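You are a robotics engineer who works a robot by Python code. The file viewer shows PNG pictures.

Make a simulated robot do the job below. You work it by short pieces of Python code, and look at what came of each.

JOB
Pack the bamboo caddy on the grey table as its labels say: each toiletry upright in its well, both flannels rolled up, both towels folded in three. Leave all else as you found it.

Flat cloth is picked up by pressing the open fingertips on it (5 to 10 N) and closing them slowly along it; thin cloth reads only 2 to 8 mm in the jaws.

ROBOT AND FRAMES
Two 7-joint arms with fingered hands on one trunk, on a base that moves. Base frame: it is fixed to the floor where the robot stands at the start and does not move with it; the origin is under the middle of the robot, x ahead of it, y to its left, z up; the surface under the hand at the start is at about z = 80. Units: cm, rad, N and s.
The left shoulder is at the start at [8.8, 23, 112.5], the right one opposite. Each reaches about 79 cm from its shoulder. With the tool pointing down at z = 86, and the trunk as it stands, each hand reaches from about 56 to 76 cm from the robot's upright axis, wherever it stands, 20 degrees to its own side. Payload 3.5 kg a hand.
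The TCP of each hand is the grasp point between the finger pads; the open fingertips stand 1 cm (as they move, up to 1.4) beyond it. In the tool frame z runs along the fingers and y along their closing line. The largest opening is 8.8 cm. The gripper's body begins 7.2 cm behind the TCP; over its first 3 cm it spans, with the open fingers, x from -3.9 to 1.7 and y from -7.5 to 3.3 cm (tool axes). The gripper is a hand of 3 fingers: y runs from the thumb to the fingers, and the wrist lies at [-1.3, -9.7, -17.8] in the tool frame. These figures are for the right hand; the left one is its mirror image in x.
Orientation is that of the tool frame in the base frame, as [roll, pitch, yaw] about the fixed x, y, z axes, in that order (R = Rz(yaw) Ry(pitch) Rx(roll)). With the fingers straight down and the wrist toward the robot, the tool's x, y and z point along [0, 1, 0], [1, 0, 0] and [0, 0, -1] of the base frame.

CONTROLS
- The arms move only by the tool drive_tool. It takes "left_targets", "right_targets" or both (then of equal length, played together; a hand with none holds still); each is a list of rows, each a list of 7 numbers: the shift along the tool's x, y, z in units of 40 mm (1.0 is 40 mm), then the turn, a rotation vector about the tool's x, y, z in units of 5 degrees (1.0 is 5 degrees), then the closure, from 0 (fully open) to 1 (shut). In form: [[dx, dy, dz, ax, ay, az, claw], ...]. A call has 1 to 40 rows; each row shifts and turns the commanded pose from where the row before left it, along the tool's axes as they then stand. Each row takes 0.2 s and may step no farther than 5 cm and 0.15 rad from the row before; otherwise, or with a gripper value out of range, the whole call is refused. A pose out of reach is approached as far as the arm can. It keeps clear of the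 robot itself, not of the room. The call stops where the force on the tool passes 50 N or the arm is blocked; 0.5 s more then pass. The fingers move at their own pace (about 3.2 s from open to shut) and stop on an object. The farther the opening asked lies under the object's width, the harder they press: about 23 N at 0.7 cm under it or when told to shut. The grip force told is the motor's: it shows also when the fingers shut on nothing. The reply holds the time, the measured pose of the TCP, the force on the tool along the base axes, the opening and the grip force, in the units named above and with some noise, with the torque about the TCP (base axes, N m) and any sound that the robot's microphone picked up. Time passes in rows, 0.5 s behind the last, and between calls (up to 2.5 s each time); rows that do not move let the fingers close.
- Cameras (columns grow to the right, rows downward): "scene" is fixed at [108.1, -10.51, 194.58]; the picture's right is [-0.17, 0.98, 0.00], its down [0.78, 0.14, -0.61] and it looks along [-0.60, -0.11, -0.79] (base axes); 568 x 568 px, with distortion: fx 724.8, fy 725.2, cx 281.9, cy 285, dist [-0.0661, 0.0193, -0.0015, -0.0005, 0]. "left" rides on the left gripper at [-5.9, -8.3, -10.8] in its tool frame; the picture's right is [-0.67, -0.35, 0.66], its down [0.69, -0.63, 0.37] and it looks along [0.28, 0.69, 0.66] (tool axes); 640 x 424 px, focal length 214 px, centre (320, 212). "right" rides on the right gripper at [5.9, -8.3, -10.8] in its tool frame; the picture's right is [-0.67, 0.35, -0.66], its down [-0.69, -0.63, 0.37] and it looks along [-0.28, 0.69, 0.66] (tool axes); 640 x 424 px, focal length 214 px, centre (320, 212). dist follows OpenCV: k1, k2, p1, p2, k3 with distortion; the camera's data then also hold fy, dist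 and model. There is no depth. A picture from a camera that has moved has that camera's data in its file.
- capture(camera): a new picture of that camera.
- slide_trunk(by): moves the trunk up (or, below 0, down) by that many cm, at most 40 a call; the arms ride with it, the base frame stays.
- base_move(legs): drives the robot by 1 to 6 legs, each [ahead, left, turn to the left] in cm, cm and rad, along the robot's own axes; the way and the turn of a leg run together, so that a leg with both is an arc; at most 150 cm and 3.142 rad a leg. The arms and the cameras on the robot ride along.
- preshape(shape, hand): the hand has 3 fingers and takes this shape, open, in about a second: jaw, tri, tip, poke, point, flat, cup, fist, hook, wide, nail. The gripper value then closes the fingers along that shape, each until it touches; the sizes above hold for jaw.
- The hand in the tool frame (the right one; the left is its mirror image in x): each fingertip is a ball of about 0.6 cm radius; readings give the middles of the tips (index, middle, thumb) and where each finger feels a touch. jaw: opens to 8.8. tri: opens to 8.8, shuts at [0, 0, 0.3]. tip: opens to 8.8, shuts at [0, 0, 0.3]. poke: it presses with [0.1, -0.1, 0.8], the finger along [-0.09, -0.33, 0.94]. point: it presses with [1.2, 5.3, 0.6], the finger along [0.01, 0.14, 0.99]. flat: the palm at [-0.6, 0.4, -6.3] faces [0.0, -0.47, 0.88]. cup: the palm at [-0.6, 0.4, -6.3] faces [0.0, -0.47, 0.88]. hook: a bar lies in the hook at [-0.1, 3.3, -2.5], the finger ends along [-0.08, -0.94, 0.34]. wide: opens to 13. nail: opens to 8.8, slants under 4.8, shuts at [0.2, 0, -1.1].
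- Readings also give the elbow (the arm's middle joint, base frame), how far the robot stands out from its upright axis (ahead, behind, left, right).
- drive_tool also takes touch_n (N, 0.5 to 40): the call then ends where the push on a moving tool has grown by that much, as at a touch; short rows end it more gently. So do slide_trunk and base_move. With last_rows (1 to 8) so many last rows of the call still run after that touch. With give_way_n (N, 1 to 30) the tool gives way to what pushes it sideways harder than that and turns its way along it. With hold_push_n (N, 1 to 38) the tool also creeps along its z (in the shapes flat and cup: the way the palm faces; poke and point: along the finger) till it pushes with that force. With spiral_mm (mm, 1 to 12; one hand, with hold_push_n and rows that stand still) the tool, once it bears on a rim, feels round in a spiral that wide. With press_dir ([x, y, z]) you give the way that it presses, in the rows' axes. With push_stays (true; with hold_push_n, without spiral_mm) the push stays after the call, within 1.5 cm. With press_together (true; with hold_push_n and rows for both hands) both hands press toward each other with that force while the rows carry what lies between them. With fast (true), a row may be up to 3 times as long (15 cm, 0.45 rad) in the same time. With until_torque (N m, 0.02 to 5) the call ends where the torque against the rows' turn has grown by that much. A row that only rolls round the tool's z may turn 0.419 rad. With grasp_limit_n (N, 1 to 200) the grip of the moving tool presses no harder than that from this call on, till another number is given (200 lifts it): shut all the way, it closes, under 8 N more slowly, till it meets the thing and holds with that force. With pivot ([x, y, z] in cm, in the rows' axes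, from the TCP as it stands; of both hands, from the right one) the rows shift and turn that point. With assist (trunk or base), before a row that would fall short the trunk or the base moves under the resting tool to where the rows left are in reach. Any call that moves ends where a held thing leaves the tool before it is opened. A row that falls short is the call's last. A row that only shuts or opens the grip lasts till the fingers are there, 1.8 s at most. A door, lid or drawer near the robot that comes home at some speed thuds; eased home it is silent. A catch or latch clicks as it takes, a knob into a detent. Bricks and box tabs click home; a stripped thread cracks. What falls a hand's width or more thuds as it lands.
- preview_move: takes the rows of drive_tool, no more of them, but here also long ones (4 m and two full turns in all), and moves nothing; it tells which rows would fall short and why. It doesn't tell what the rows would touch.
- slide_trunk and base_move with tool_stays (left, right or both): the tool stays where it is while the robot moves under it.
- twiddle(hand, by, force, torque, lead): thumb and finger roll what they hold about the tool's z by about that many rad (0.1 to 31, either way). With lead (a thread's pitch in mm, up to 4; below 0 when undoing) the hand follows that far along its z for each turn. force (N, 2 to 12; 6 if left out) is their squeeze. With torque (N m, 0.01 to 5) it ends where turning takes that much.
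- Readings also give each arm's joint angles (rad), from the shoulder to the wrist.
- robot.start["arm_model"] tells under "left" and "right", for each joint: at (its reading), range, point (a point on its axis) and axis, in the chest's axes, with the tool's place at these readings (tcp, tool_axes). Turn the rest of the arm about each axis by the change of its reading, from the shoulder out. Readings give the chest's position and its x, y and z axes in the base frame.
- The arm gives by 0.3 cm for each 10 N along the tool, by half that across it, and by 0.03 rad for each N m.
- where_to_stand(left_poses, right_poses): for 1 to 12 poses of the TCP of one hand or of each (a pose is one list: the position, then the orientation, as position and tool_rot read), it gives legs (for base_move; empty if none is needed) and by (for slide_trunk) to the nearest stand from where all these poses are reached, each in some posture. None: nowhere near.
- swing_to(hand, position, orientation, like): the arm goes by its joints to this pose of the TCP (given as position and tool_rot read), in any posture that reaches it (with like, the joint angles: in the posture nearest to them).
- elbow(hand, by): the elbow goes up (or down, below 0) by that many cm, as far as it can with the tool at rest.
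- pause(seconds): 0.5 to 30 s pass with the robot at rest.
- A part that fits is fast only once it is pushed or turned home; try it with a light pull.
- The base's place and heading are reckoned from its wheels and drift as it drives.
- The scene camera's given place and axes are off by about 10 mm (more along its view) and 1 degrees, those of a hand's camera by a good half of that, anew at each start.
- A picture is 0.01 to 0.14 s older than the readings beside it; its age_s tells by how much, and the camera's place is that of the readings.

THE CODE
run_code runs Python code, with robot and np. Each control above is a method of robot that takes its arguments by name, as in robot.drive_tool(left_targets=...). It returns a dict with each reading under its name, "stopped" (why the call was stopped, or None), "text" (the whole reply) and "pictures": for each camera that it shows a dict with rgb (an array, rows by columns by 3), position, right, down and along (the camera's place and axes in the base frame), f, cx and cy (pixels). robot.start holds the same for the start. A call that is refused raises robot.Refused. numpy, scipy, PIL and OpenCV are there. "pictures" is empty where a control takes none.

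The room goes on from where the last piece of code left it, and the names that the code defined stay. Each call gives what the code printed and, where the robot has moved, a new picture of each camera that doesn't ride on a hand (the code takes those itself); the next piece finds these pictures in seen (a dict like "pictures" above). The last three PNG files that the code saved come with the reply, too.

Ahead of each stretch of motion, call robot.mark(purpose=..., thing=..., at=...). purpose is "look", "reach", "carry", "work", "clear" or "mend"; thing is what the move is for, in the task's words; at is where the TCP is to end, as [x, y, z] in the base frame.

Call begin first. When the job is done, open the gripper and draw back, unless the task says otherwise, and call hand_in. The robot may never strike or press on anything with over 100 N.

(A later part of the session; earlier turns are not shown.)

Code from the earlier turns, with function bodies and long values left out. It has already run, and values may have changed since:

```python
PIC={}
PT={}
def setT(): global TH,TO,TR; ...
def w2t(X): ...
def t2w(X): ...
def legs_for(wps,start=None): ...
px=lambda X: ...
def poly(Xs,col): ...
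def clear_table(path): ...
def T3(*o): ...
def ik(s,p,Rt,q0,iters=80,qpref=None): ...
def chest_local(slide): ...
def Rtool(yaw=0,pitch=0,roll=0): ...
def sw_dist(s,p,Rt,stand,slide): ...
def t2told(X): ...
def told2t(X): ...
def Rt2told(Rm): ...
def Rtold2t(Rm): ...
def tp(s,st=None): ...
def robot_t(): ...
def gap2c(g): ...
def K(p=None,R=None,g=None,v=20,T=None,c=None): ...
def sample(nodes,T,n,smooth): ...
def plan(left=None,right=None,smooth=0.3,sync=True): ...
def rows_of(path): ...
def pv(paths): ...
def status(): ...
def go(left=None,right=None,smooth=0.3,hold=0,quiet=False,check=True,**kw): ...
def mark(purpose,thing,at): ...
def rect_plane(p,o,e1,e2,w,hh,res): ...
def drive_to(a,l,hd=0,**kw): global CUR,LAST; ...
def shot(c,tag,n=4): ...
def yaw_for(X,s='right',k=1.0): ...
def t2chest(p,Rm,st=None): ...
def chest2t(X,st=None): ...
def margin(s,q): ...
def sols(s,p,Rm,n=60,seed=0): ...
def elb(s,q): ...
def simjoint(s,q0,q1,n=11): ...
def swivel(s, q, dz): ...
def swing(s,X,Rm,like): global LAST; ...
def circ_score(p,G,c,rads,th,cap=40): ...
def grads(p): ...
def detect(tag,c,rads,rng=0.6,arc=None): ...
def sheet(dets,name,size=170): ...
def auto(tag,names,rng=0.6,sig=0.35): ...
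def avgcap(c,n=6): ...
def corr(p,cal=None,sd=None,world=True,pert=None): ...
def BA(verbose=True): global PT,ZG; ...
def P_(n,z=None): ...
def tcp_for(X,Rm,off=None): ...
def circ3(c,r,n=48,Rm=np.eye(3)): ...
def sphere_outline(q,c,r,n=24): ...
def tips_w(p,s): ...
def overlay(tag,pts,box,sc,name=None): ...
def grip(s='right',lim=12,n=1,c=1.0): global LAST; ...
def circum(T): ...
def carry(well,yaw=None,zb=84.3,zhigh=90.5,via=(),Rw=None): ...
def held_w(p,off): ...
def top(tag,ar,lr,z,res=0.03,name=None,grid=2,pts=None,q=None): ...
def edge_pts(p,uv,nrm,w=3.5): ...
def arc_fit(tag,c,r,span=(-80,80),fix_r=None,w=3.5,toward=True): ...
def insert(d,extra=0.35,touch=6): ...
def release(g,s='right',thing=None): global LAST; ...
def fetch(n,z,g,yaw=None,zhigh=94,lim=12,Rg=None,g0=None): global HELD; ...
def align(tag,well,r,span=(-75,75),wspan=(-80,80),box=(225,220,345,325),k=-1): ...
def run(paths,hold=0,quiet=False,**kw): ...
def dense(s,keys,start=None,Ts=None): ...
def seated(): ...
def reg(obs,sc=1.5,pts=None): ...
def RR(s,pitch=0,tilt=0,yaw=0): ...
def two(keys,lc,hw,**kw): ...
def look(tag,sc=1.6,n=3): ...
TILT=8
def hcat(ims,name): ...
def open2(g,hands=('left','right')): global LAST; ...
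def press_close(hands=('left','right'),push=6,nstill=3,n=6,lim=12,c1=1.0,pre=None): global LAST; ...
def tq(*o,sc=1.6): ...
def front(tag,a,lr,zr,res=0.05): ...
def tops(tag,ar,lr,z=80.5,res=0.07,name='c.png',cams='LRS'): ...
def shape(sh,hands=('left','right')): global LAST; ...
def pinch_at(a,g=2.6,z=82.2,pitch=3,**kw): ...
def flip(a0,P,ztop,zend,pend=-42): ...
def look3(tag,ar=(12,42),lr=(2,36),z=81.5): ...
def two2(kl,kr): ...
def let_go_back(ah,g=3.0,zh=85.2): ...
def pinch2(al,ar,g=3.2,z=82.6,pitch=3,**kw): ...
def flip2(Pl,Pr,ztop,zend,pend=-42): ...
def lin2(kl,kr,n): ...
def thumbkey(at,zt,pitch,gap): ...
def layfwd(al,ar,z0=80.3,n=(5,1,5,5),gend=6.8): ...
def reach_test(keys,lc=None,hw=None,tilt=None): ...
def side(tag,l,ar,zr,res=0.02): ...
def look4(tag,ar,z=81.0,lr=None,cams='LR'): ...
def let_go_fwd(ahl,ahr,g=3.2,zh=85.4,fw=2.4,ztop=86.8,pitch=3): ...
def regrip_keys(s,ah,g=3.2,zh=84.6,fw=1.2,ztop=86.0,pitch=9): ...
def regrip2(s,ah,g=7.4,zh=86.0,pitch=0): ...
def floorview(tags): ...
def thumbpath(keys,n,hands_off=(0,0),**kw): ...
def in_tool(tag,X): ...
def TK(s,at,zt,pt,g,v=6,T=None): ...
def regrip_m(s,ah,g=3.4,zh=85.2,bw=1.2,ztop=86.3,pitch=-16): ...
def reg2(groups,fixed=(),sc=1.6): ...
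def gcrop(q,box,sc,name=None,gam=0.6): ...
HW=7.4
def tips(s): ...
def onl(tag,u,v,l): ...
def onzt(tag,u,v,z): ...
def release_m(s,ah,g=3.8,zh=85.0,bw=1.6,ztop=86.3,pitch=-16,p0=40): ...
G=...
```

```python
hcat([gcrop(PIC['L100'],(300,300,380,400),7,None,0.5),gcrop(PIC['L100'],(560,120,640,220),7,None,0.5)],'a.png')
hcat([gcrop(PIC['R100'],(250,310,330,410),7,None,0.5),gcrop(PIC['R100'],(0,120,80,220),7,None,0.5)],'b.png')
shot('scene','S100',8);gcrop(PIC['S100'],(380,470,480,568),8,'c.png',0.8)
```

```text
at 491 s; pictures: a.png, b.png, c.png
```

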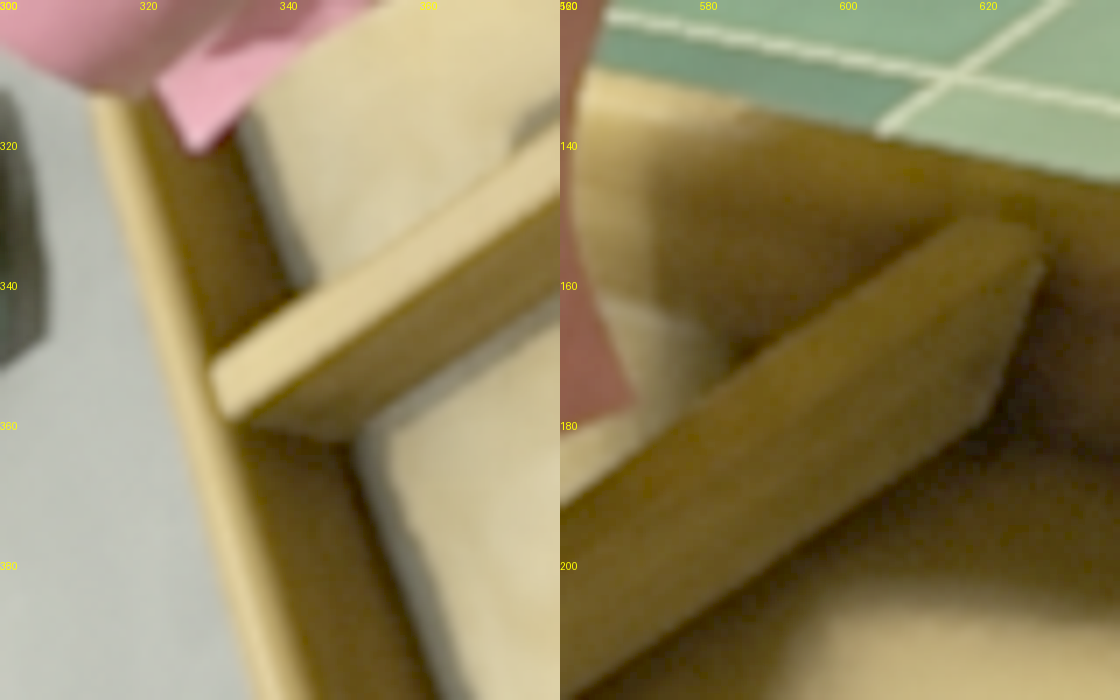

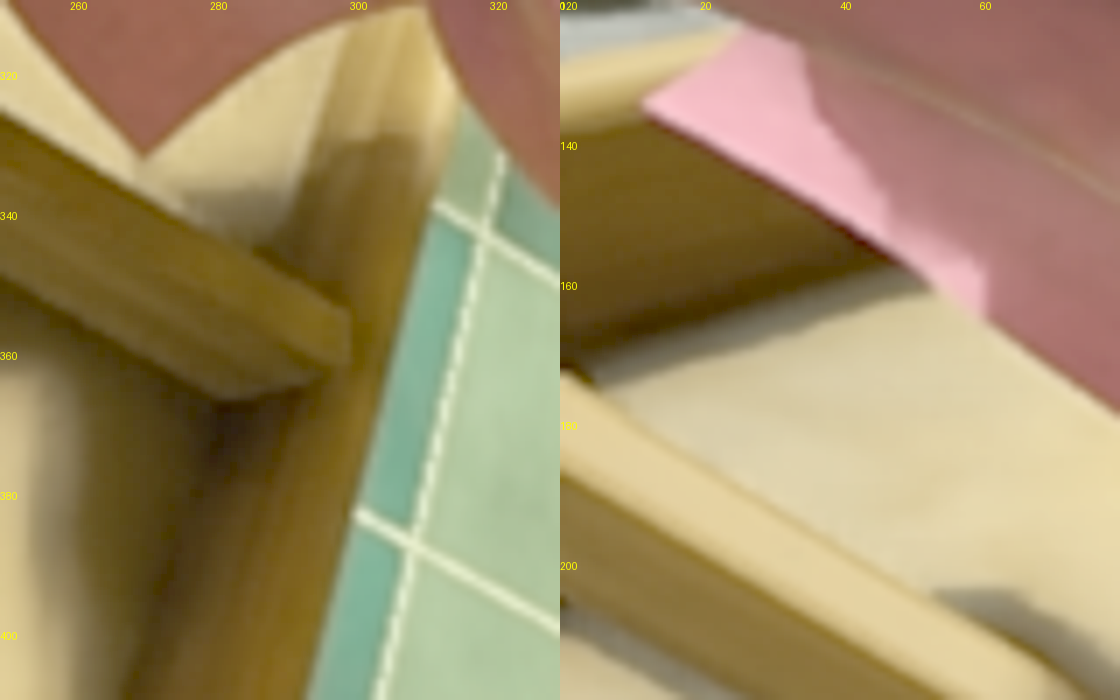

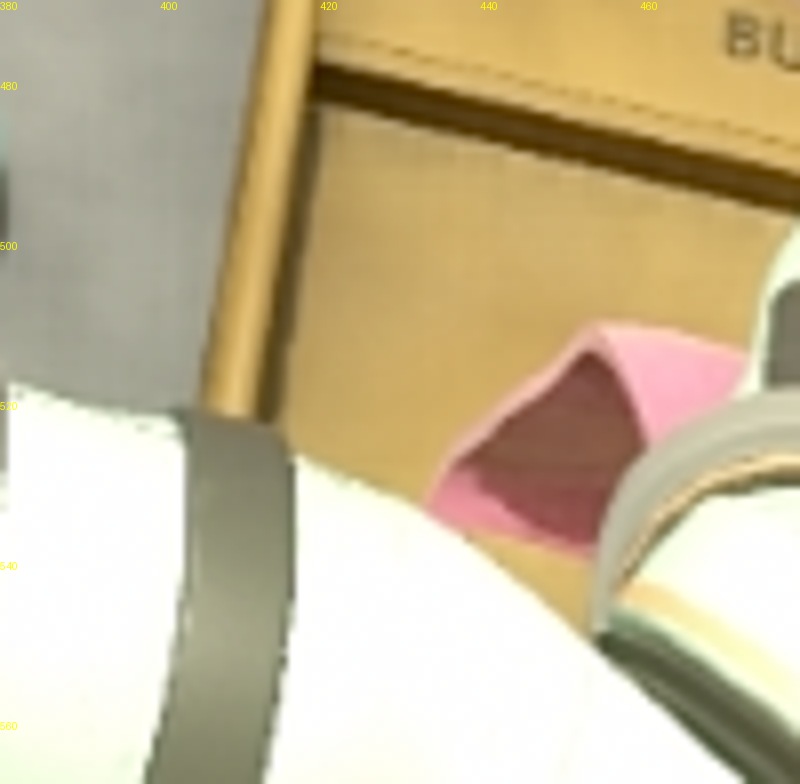

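```python
print(tq(('L100',628.8,155.2),('R100',299.2,362.1),sc=1),tq(('L100',620.2,179.5),('R100',281.2,366.9),sc=1),onzt('L100',349.8,362.6,81.1),onzt('L100',332.8,359.8,84.1))
fx=[('L100',[44.52,-22.6,90.1],367.7,123.5),('R100',[44.52,-22.6,90.1],313.1,169.5),('L100',[20.7,-0.8,81.1],349.8,362.6),('L100',[20.7,-32.7,81.1],620.2,179.5),('R100',[20.7,-32.7,81.1],281.2,366.9)]
reg2(G,fixed=fx,sc=1)
print(tq(('L100',628.8,155.2),('R100',299.2,362.1),sc=1),tq(('L100',620.2,179.5),('R100',281.2,366.9),sc=1),onzt('L100',349.8,362.6,81.1),onzt('L100',332.8,359.8,84.1))
status()
print('tailL',tq(('L100',327.3,320.8),('R100',11,133.3),sc=1),'tailR',tq(('L100',570.5,178),('R100',270,332),sc=1))
print('end top',tq(('S100',453.5,509.5),('L100',261,280),sc=1),'end bottom',tq(('S100',432,532),('L100',318,313),sc=1))
tops('100',(15,40),(-36,3),z=84.1,res=0.06,cams='LRS')
```

```text
(array([ 21.55, -32.87,  83.23]), [0.02, 0.02]) (array([ 21.07, -32.04,  81.08]), [0.05, 0.05]) [21.62 -0.27 81.1 ] [21.75  0.04 84.1 ]
shift [0.75 1.4  0.02] res [ 0.1  0.1 -0.3  2.   0.9 -0.1  0.3  0.1 -0.4  1.8  0.7 -0.   0.1  0.1 -0.5  1.5  0.8  0.  -0.4  0.7  2.4 -0.8 -1.5 -2.2 -0.4  2.7 -2.5 -0.5  0.8  1.5 -0.
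  0.4 -0.2] robot [-28.54 -16.48  -0.01] [array([ 44.7, -10.5,  89.6]), array([ 44.5, -16.6,  89.6]), array([ 38.6, -10.2,  88.3]), array([41.4, -4. , 89.4])]
(array([ 21.21, -33.5 ,  83.23]), [0.02, 0.02]) (array([ 20.72, -32.67,  81.08]), [0.05, 0.05]) [20.74 -0.9  81.1 ] [20.86 -0.58 84.1 ]
  left [22.19 -9.72 97.03] z [ 0.14 -0.14 -0.98] y [ 0.99 -0.02  0.14] F [-1.12 -0.52  2.1 ] gap 0.7 grip 14.8 elbow [  6.03  22.44 115.7 ]
  right [ 21.9  -24.49  97.02] z [ 0.14  0.13 -0.98] y [ 0.99 -0.02  0.14] F [-1.    0.42 -0.5 ] gap 0.95 grip 6.8 elbow [  5.35 -56.55 113.2 ]
  t 491.3 stopped None robot [-28.54 -16.48  -0.01] trunk [-19.1, 26.4] {}
tailL (array([22.58, -3.6 , 88.01]), [0.06, 0.06]) tailR (array([ 21.05, -27.8 ,  86.32]), [0.02, 0.02])
end top (array([23.39, -4.4 , 97.51]), [0.15, 0.15]) end bottom (array([23.16, -3.27, 88.86]), [0.26, 0.26])
at 491 s; pictures: c.png
```

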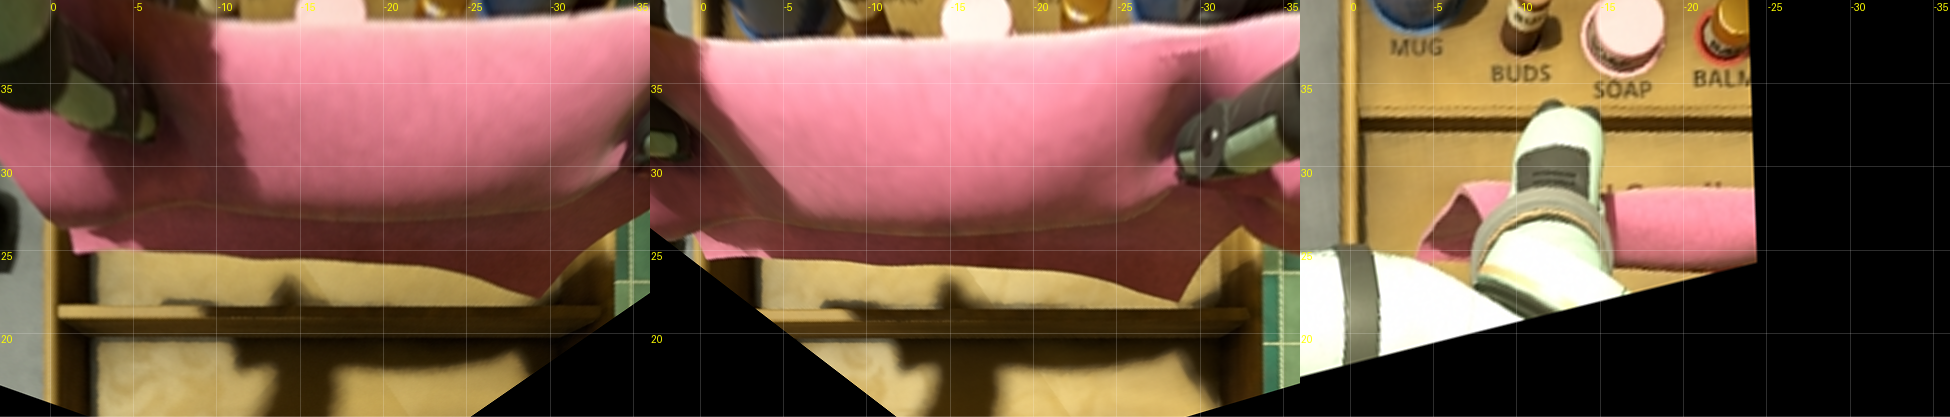

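```python
LC=-17.2
mark('carry','pink flannel',[31.6,LC,86.0])
ks=[(26.0,94.0,8,0,9),(27.2,91.0,9,0,6),(28.3,89.4,10,0,4),(31.6,86.2,15,0,4)]
go(**two2(ks,ks),smooth=0.3,hold=1)
look4('101',(18,40),z=82,lr=(-35,1),cams='LRS')
```

```text
left [31.55 -9.94 86.22] z [ 0.26 -0.14 -0.96] y [0.97 0.   0.26] F [-2.15  1.11  0.7 ] gap 0.67 grip 15.4 elbow [  7.23  19.93 107.2 ]
  right [ 31.64 -24.75  86.33] z [ 0.25  0.14 -0.96] y [ 0.97 -0.    0.26] F [-1.09  1.42 -1.3 ] gap 0.95 grip 6.6 elbow [  5.53 -54.38 104.7 ]
  t 495.6 stopped None robot [-28.54 -16.46  -0.01] trunk [-19.1, 26.4] {}
at 496 s; pictures: scene, a.png, b.png, c.png
```

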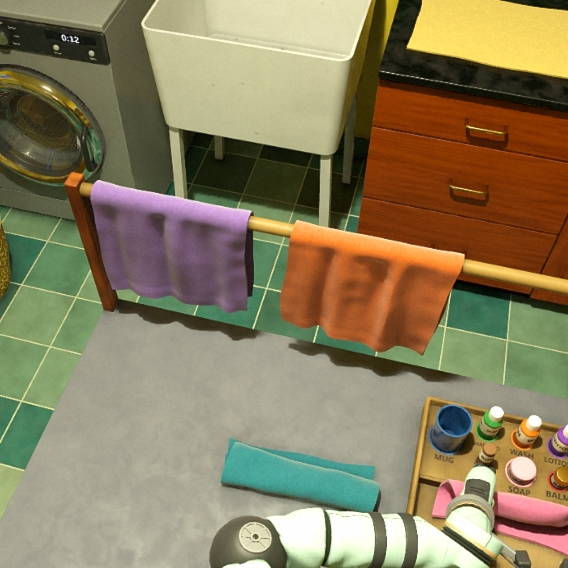

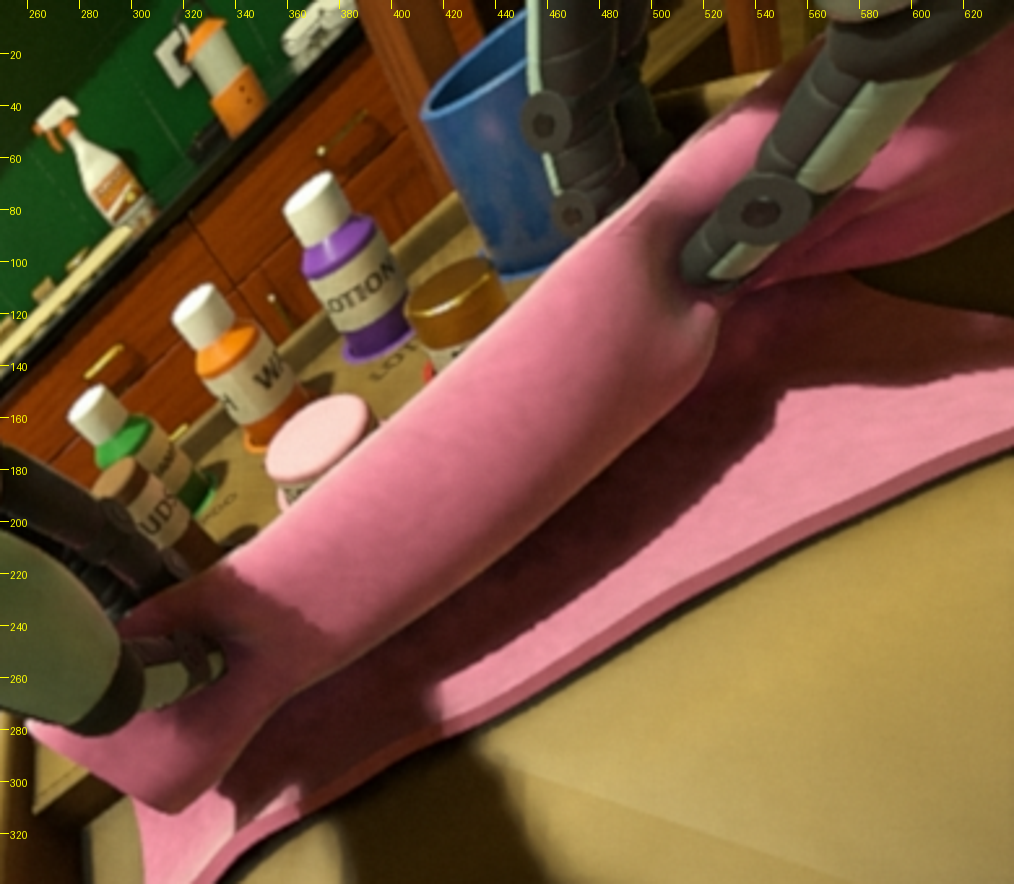

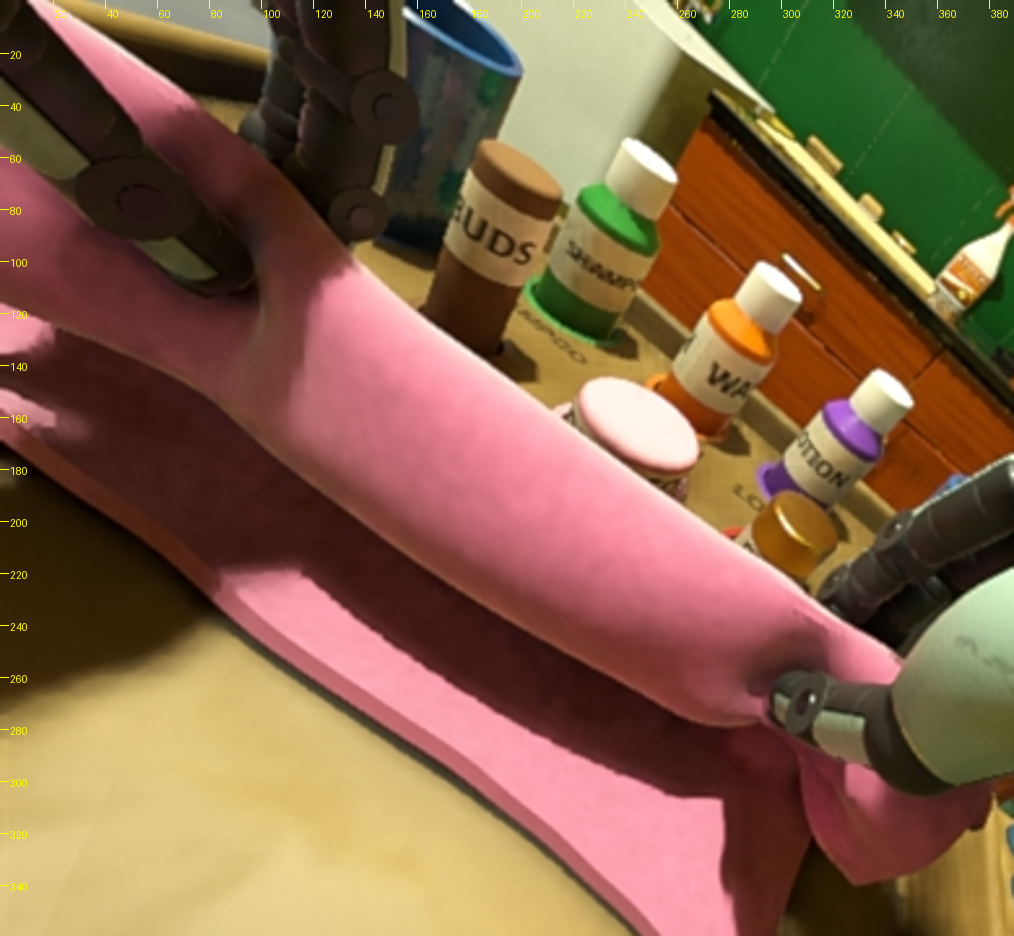

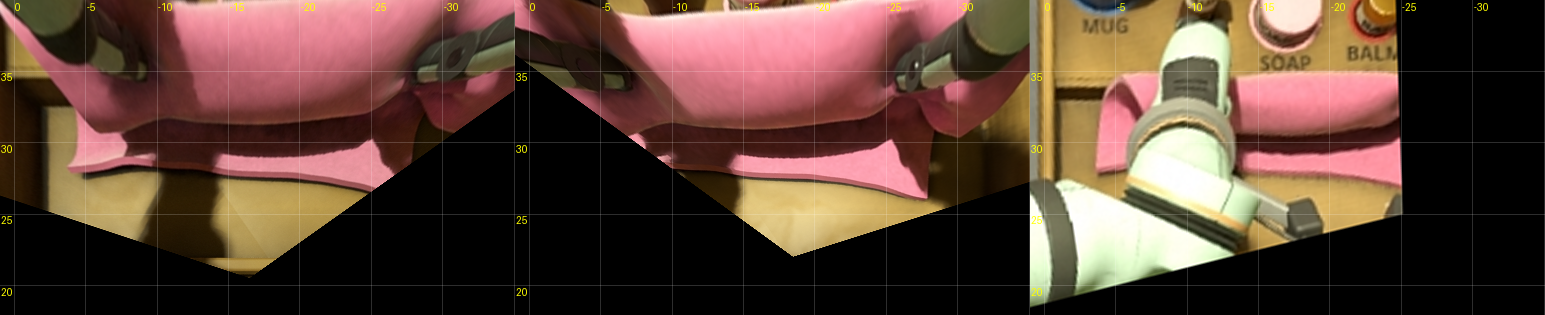

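```python
mark('carry','pink flannel',[29.2,LC,83.3])
ks=[(32.3,85.6,18,0,3),(32.2,85.0,20,0,3),(31.0,84.7,24,0,3.5),(29.8,84.0,28,0,3.5),(29.1,83.3,30,0,3)]
go(**two2(ks,ks),smooth=0.25,hold=1)
look4('102',(18,40),z=83,lr=(-35,1),cams='LRS')
gcrop(PIC['S102'],(400,440,568,568),6,'c.png',0.8)
```

```text
left [29.07 -9.79 83.41] z [ 0.5  -0.13 -0.86] y [ 0.87 -0.    0.5 ] F [ 1.09 -1.42  2.7 ] gap 0.67 grip 15.4 elbow [  5.43  20.8  101.9 ]
  right [ 29.05 -24.59  83.25] z [ 0.5   0.14 -0.86] y [ 0.86 -0.    0.5 ] F [1.24 0.45 0.2 ] gap 0.95 grip 6.8 elbow [  3.14 -55.15  99.4 ]
  t 498.3 stopped None robot [-28.54 -16.46  -0.01] trunk [-19.1, 26.4] {}
at 499 s; pictures: scene, a.png, b.png, c.png
```

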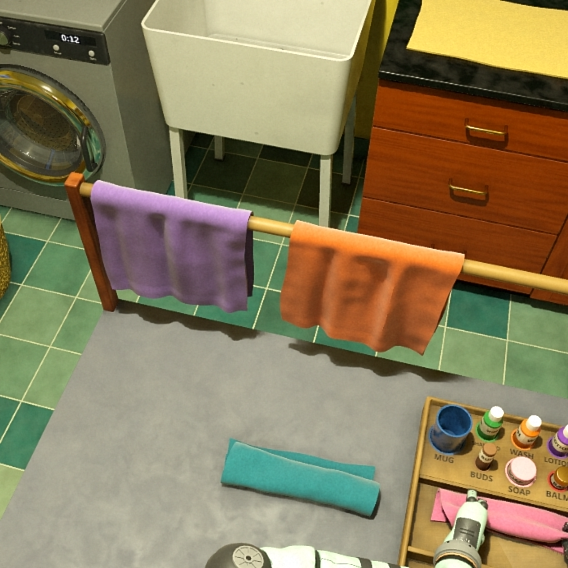

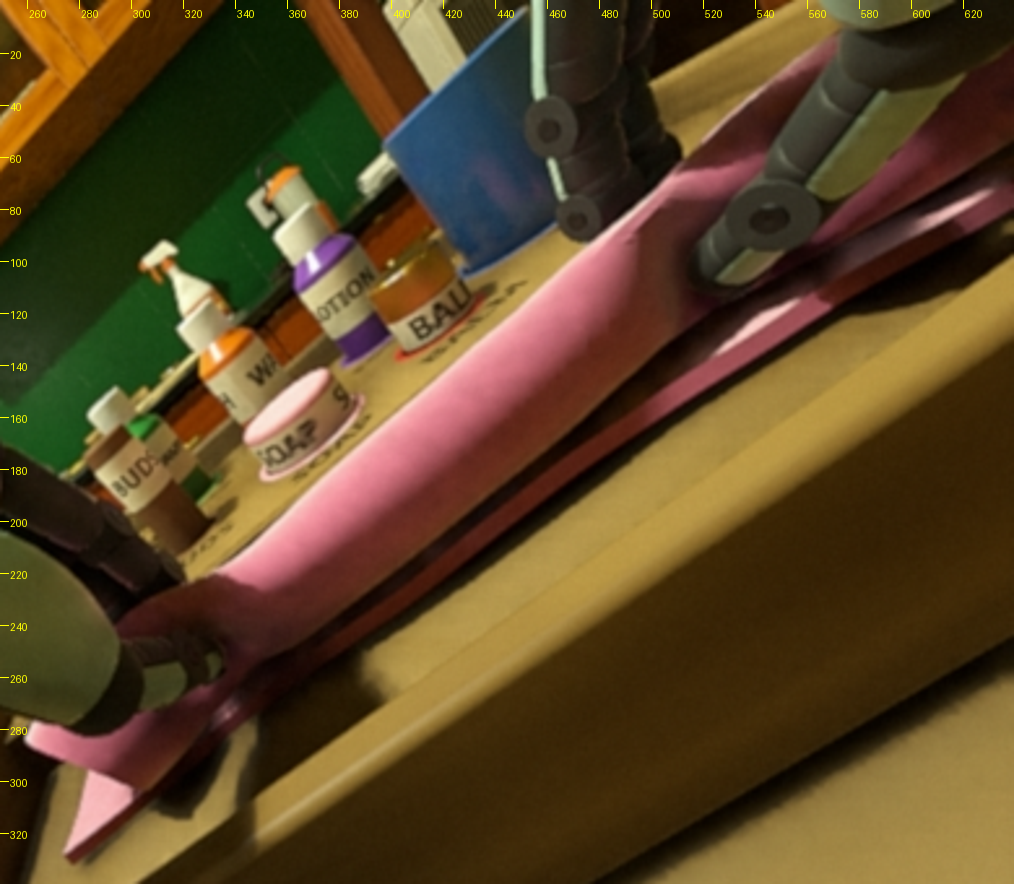

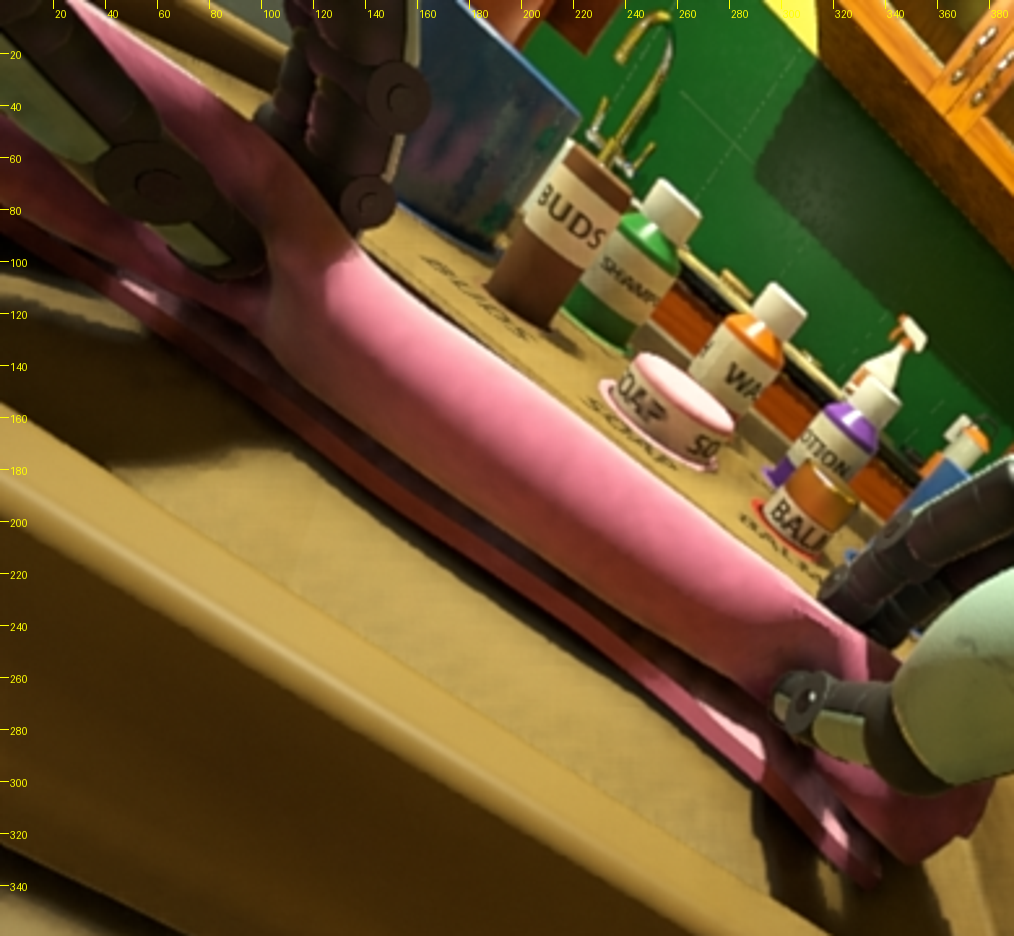

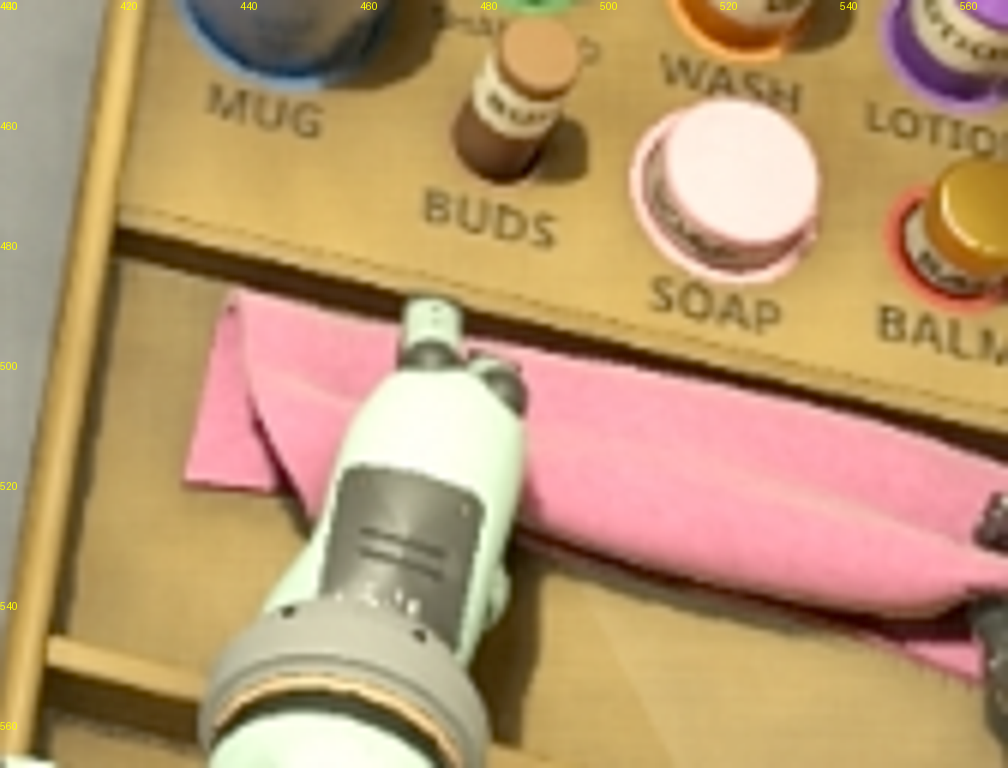

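```python
mark('clear','pink flannel',[25.5,LC,93])
out={}
for s,sg in(('left',1),('right',-1)):
    p,Rm=tp(s);L=LC+sg*HW
    out[s]=[K([p[0]+.2,L,p[2]+.55],RR(s,29,TILT),g=2.5,T=1.0),K([p[0]-1.0,L,p[2]+.9],RR(s,24,TILT),g=3.4,v=2.5),K([p[0]-1.3,L,87.3],RR(s,12,TILT),g=3.6,v=5),K([26,L,93],RR(s,-8,TILT),v=10)]
go(**out,smooth=0.25,hold=1)
look4('103',(18,40),z=83,lr=(-35,1),cams='LRS')
```

```text
left [26.08 -9.75 92.99] z [-0.14 -0.14 -0.98] y [ 0.99  0.   -0.14] F [ 0.68 -2.42  0.5 ] gap 3.58 grip 0.0 elbow [  7.33  20.45 113.4 ]
  right [ 26.06 -24.6   93.01] z [-0.14  0.14 -0.98] y [ 0.99  0.   -0.14] F [-0.13  1.2  -0.2 ] gap 3.44 grip 0.0 elbow [  6.57 -54.48 110.8 ]
  t 502.1 stopped None robot [-28.54 -16.46  -0.01] trunk [-19.1, 26.4] {}
at 502 s; pictures: scene, a.png, b.png, c.png
```

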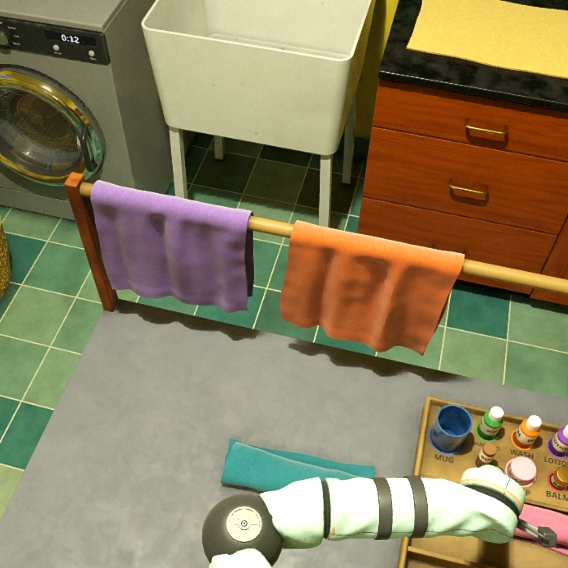

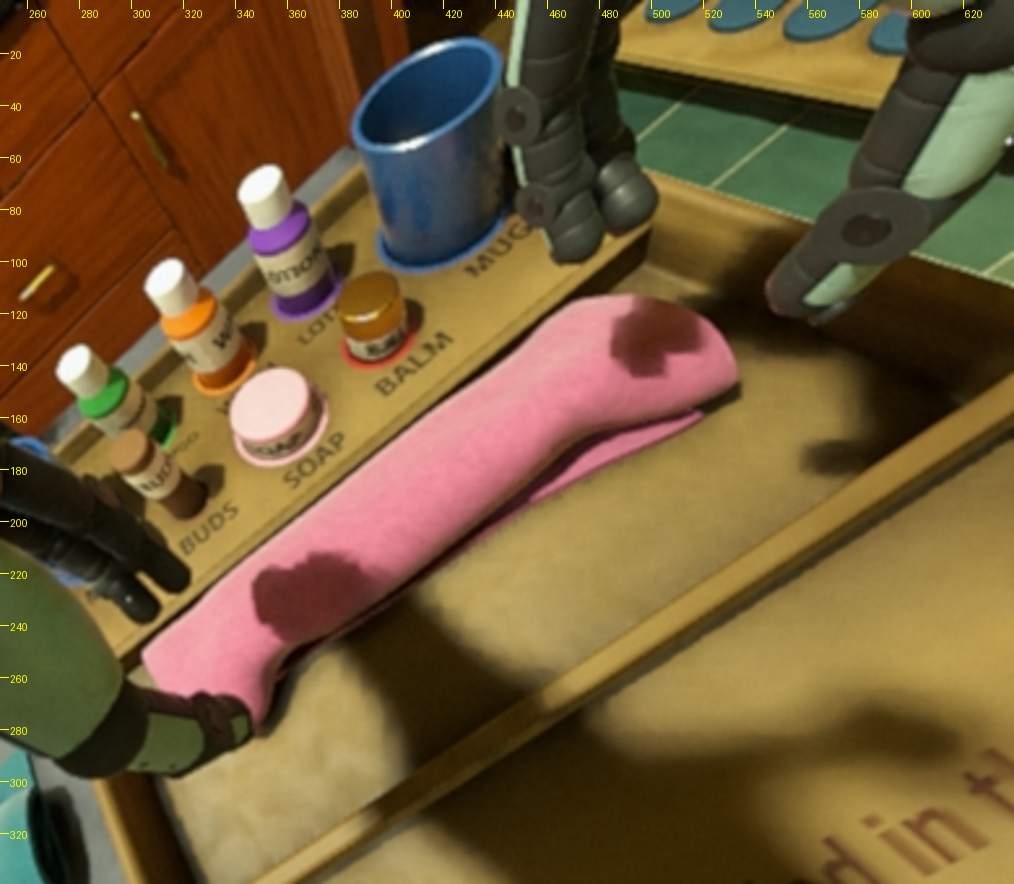

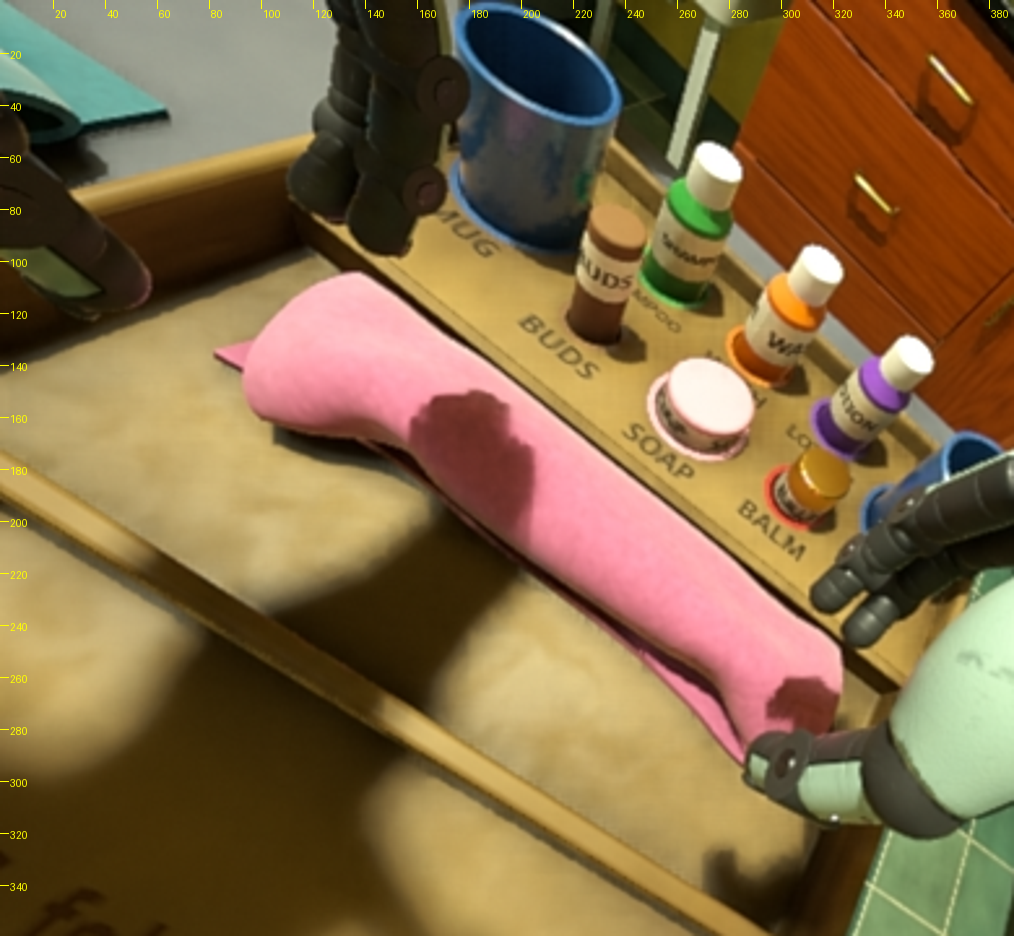

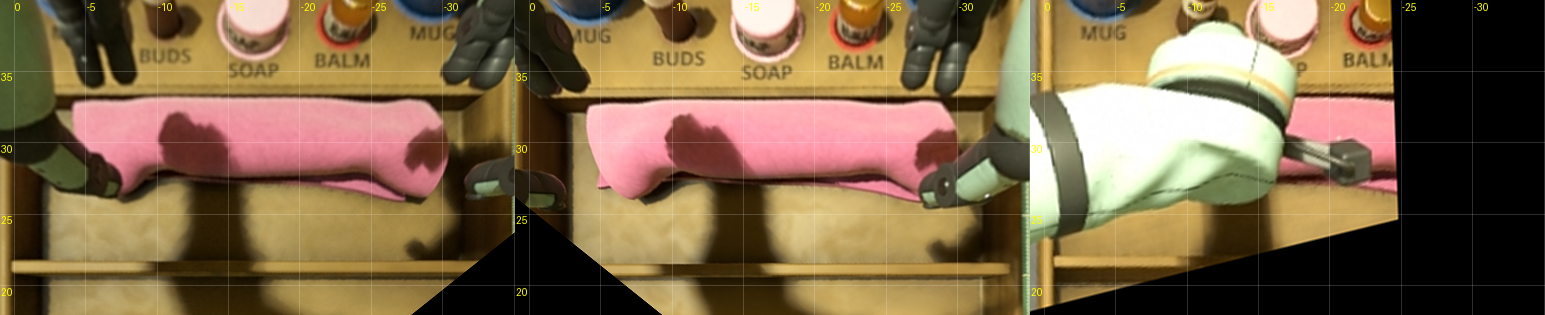

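```python
mark('reach','teal flannel',[28,18.2,93])
drive_to(-26.8,18.6)
look('104',n=6)
tops('104',(18,40),(0,36),z=80.7,res=0.06,cams='LRS')
```

```text
[[1.62, 35.07, 0.0069]]
  left [27.43 24.89 92.99] z [-0.14 -0.14 -0.98] y [ 0.99  0.   -0.14] F [ 1.5  -1.95  0.4 ] gap 3.58 grip 0.2 elbow [  8.67  55.36 113.4 ]
  right [27.46 10.05 92.97] z [-0.14  0.14 -0.98] y [ 0.99  0.   -0.14] F [-1.75  0.07  2.3 ] gap 3.44 grip 0.1 elbow [  8.01 -19.56 110.8 ]
  t 504.4 stopped None robot [-26.98  18.52  -0.  ] trunk [-19.1, 26.4] {}
at 504 s; pictures: scene, a.png, b.png, c.png
```

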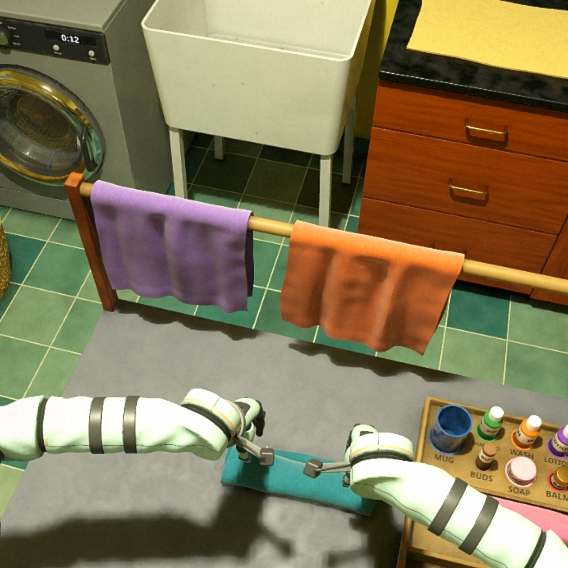

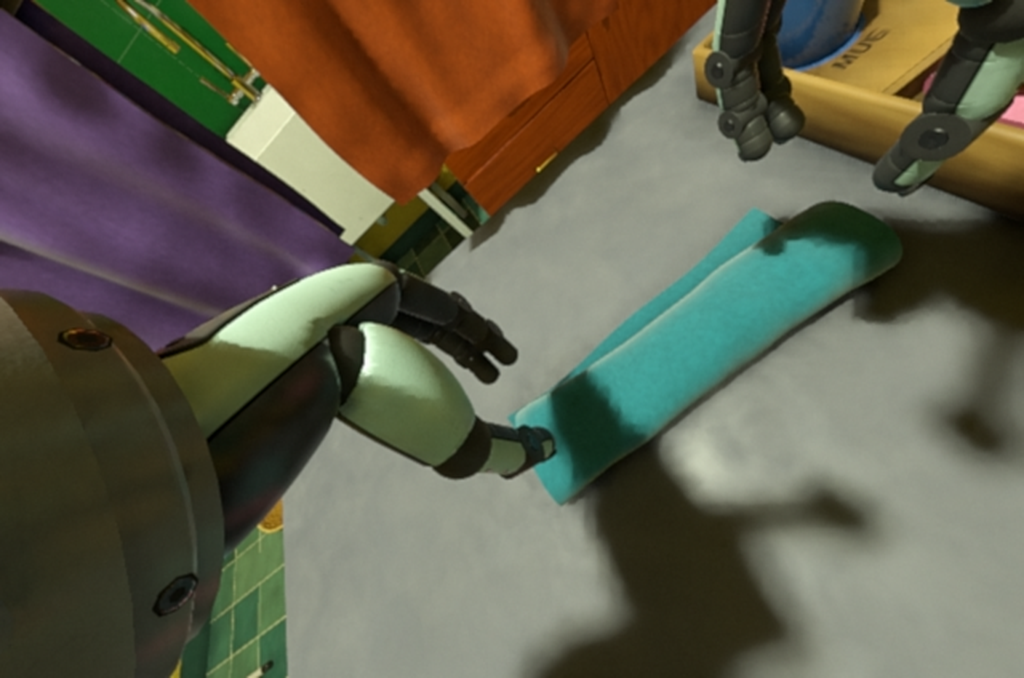

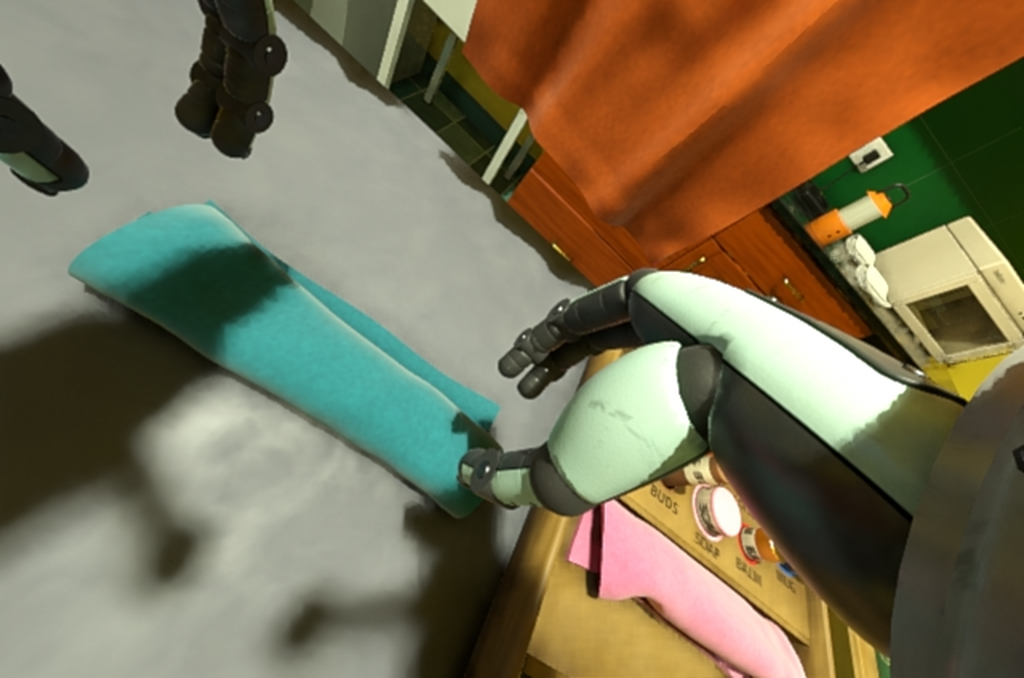

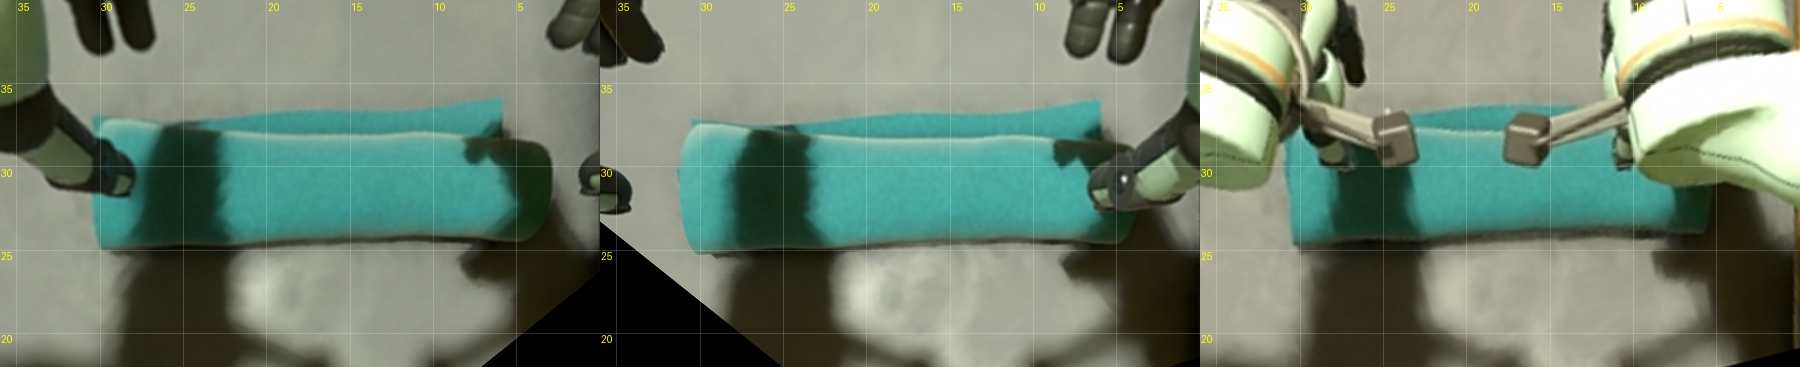

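```python
gcrop(PIC['S102'],(210,425,390,525),6,'c.png',0.9)
reg2([[('S102',230.3,437.6),('L104',508,417),('R104',210,200),('z',80.7,.3)],[('S102',375,464.6),('L104',755,208),('R104',499,408),('z',80.7,.3)]],fixed=[('L104','cadNR',693,52)])
status()
hcat([top('L104',(22,37),(2,34),81.8,0.04,None,1),top('R104',(22,37),(2,34),81.8,0.04,None,1)],'a.png')
gcrop(PIC['R104'],(330,290,520,424),5,'b.png',0.8)
```

```text
shift [-0.59 -0.04  0.01] res [ 0.5 -0.2 -0.1  1.5  0.2 -0.1 -0.1 -0.1  0.9 -0.2  0.3  1.1 -0.5  0.2  0.6 -0.1] robot [-26.4   18.61   0.01] [array([33.4, 31.1, 80.7]), array([34.7,  6.5, 80.7])]
  left [27.96 25.41 92.99] z [-0.14 -0.14 -0.98] y [ 0.99  0.01 -0.14] F [ 1.52 -1.94  0.4 ] gap 3.58 grip 0.2 elbow [  8.98  55.72 113.4 ]
  right [28.11 10.56 92.97] z [-0.14  0.14 -0.98] y [ 0.99  0.01 -0.14] F [-1.75  0.05  2.3 ] gap 3.44 grip 0.1 elbow [  8.88 -19.19 110.8 ]
  t 504.4 stopped None robot [-26.4   18.61   0.01] trunk [-19.1, 26.4] {}
at 504 s; pictures: c.png, a.png, b.png
```

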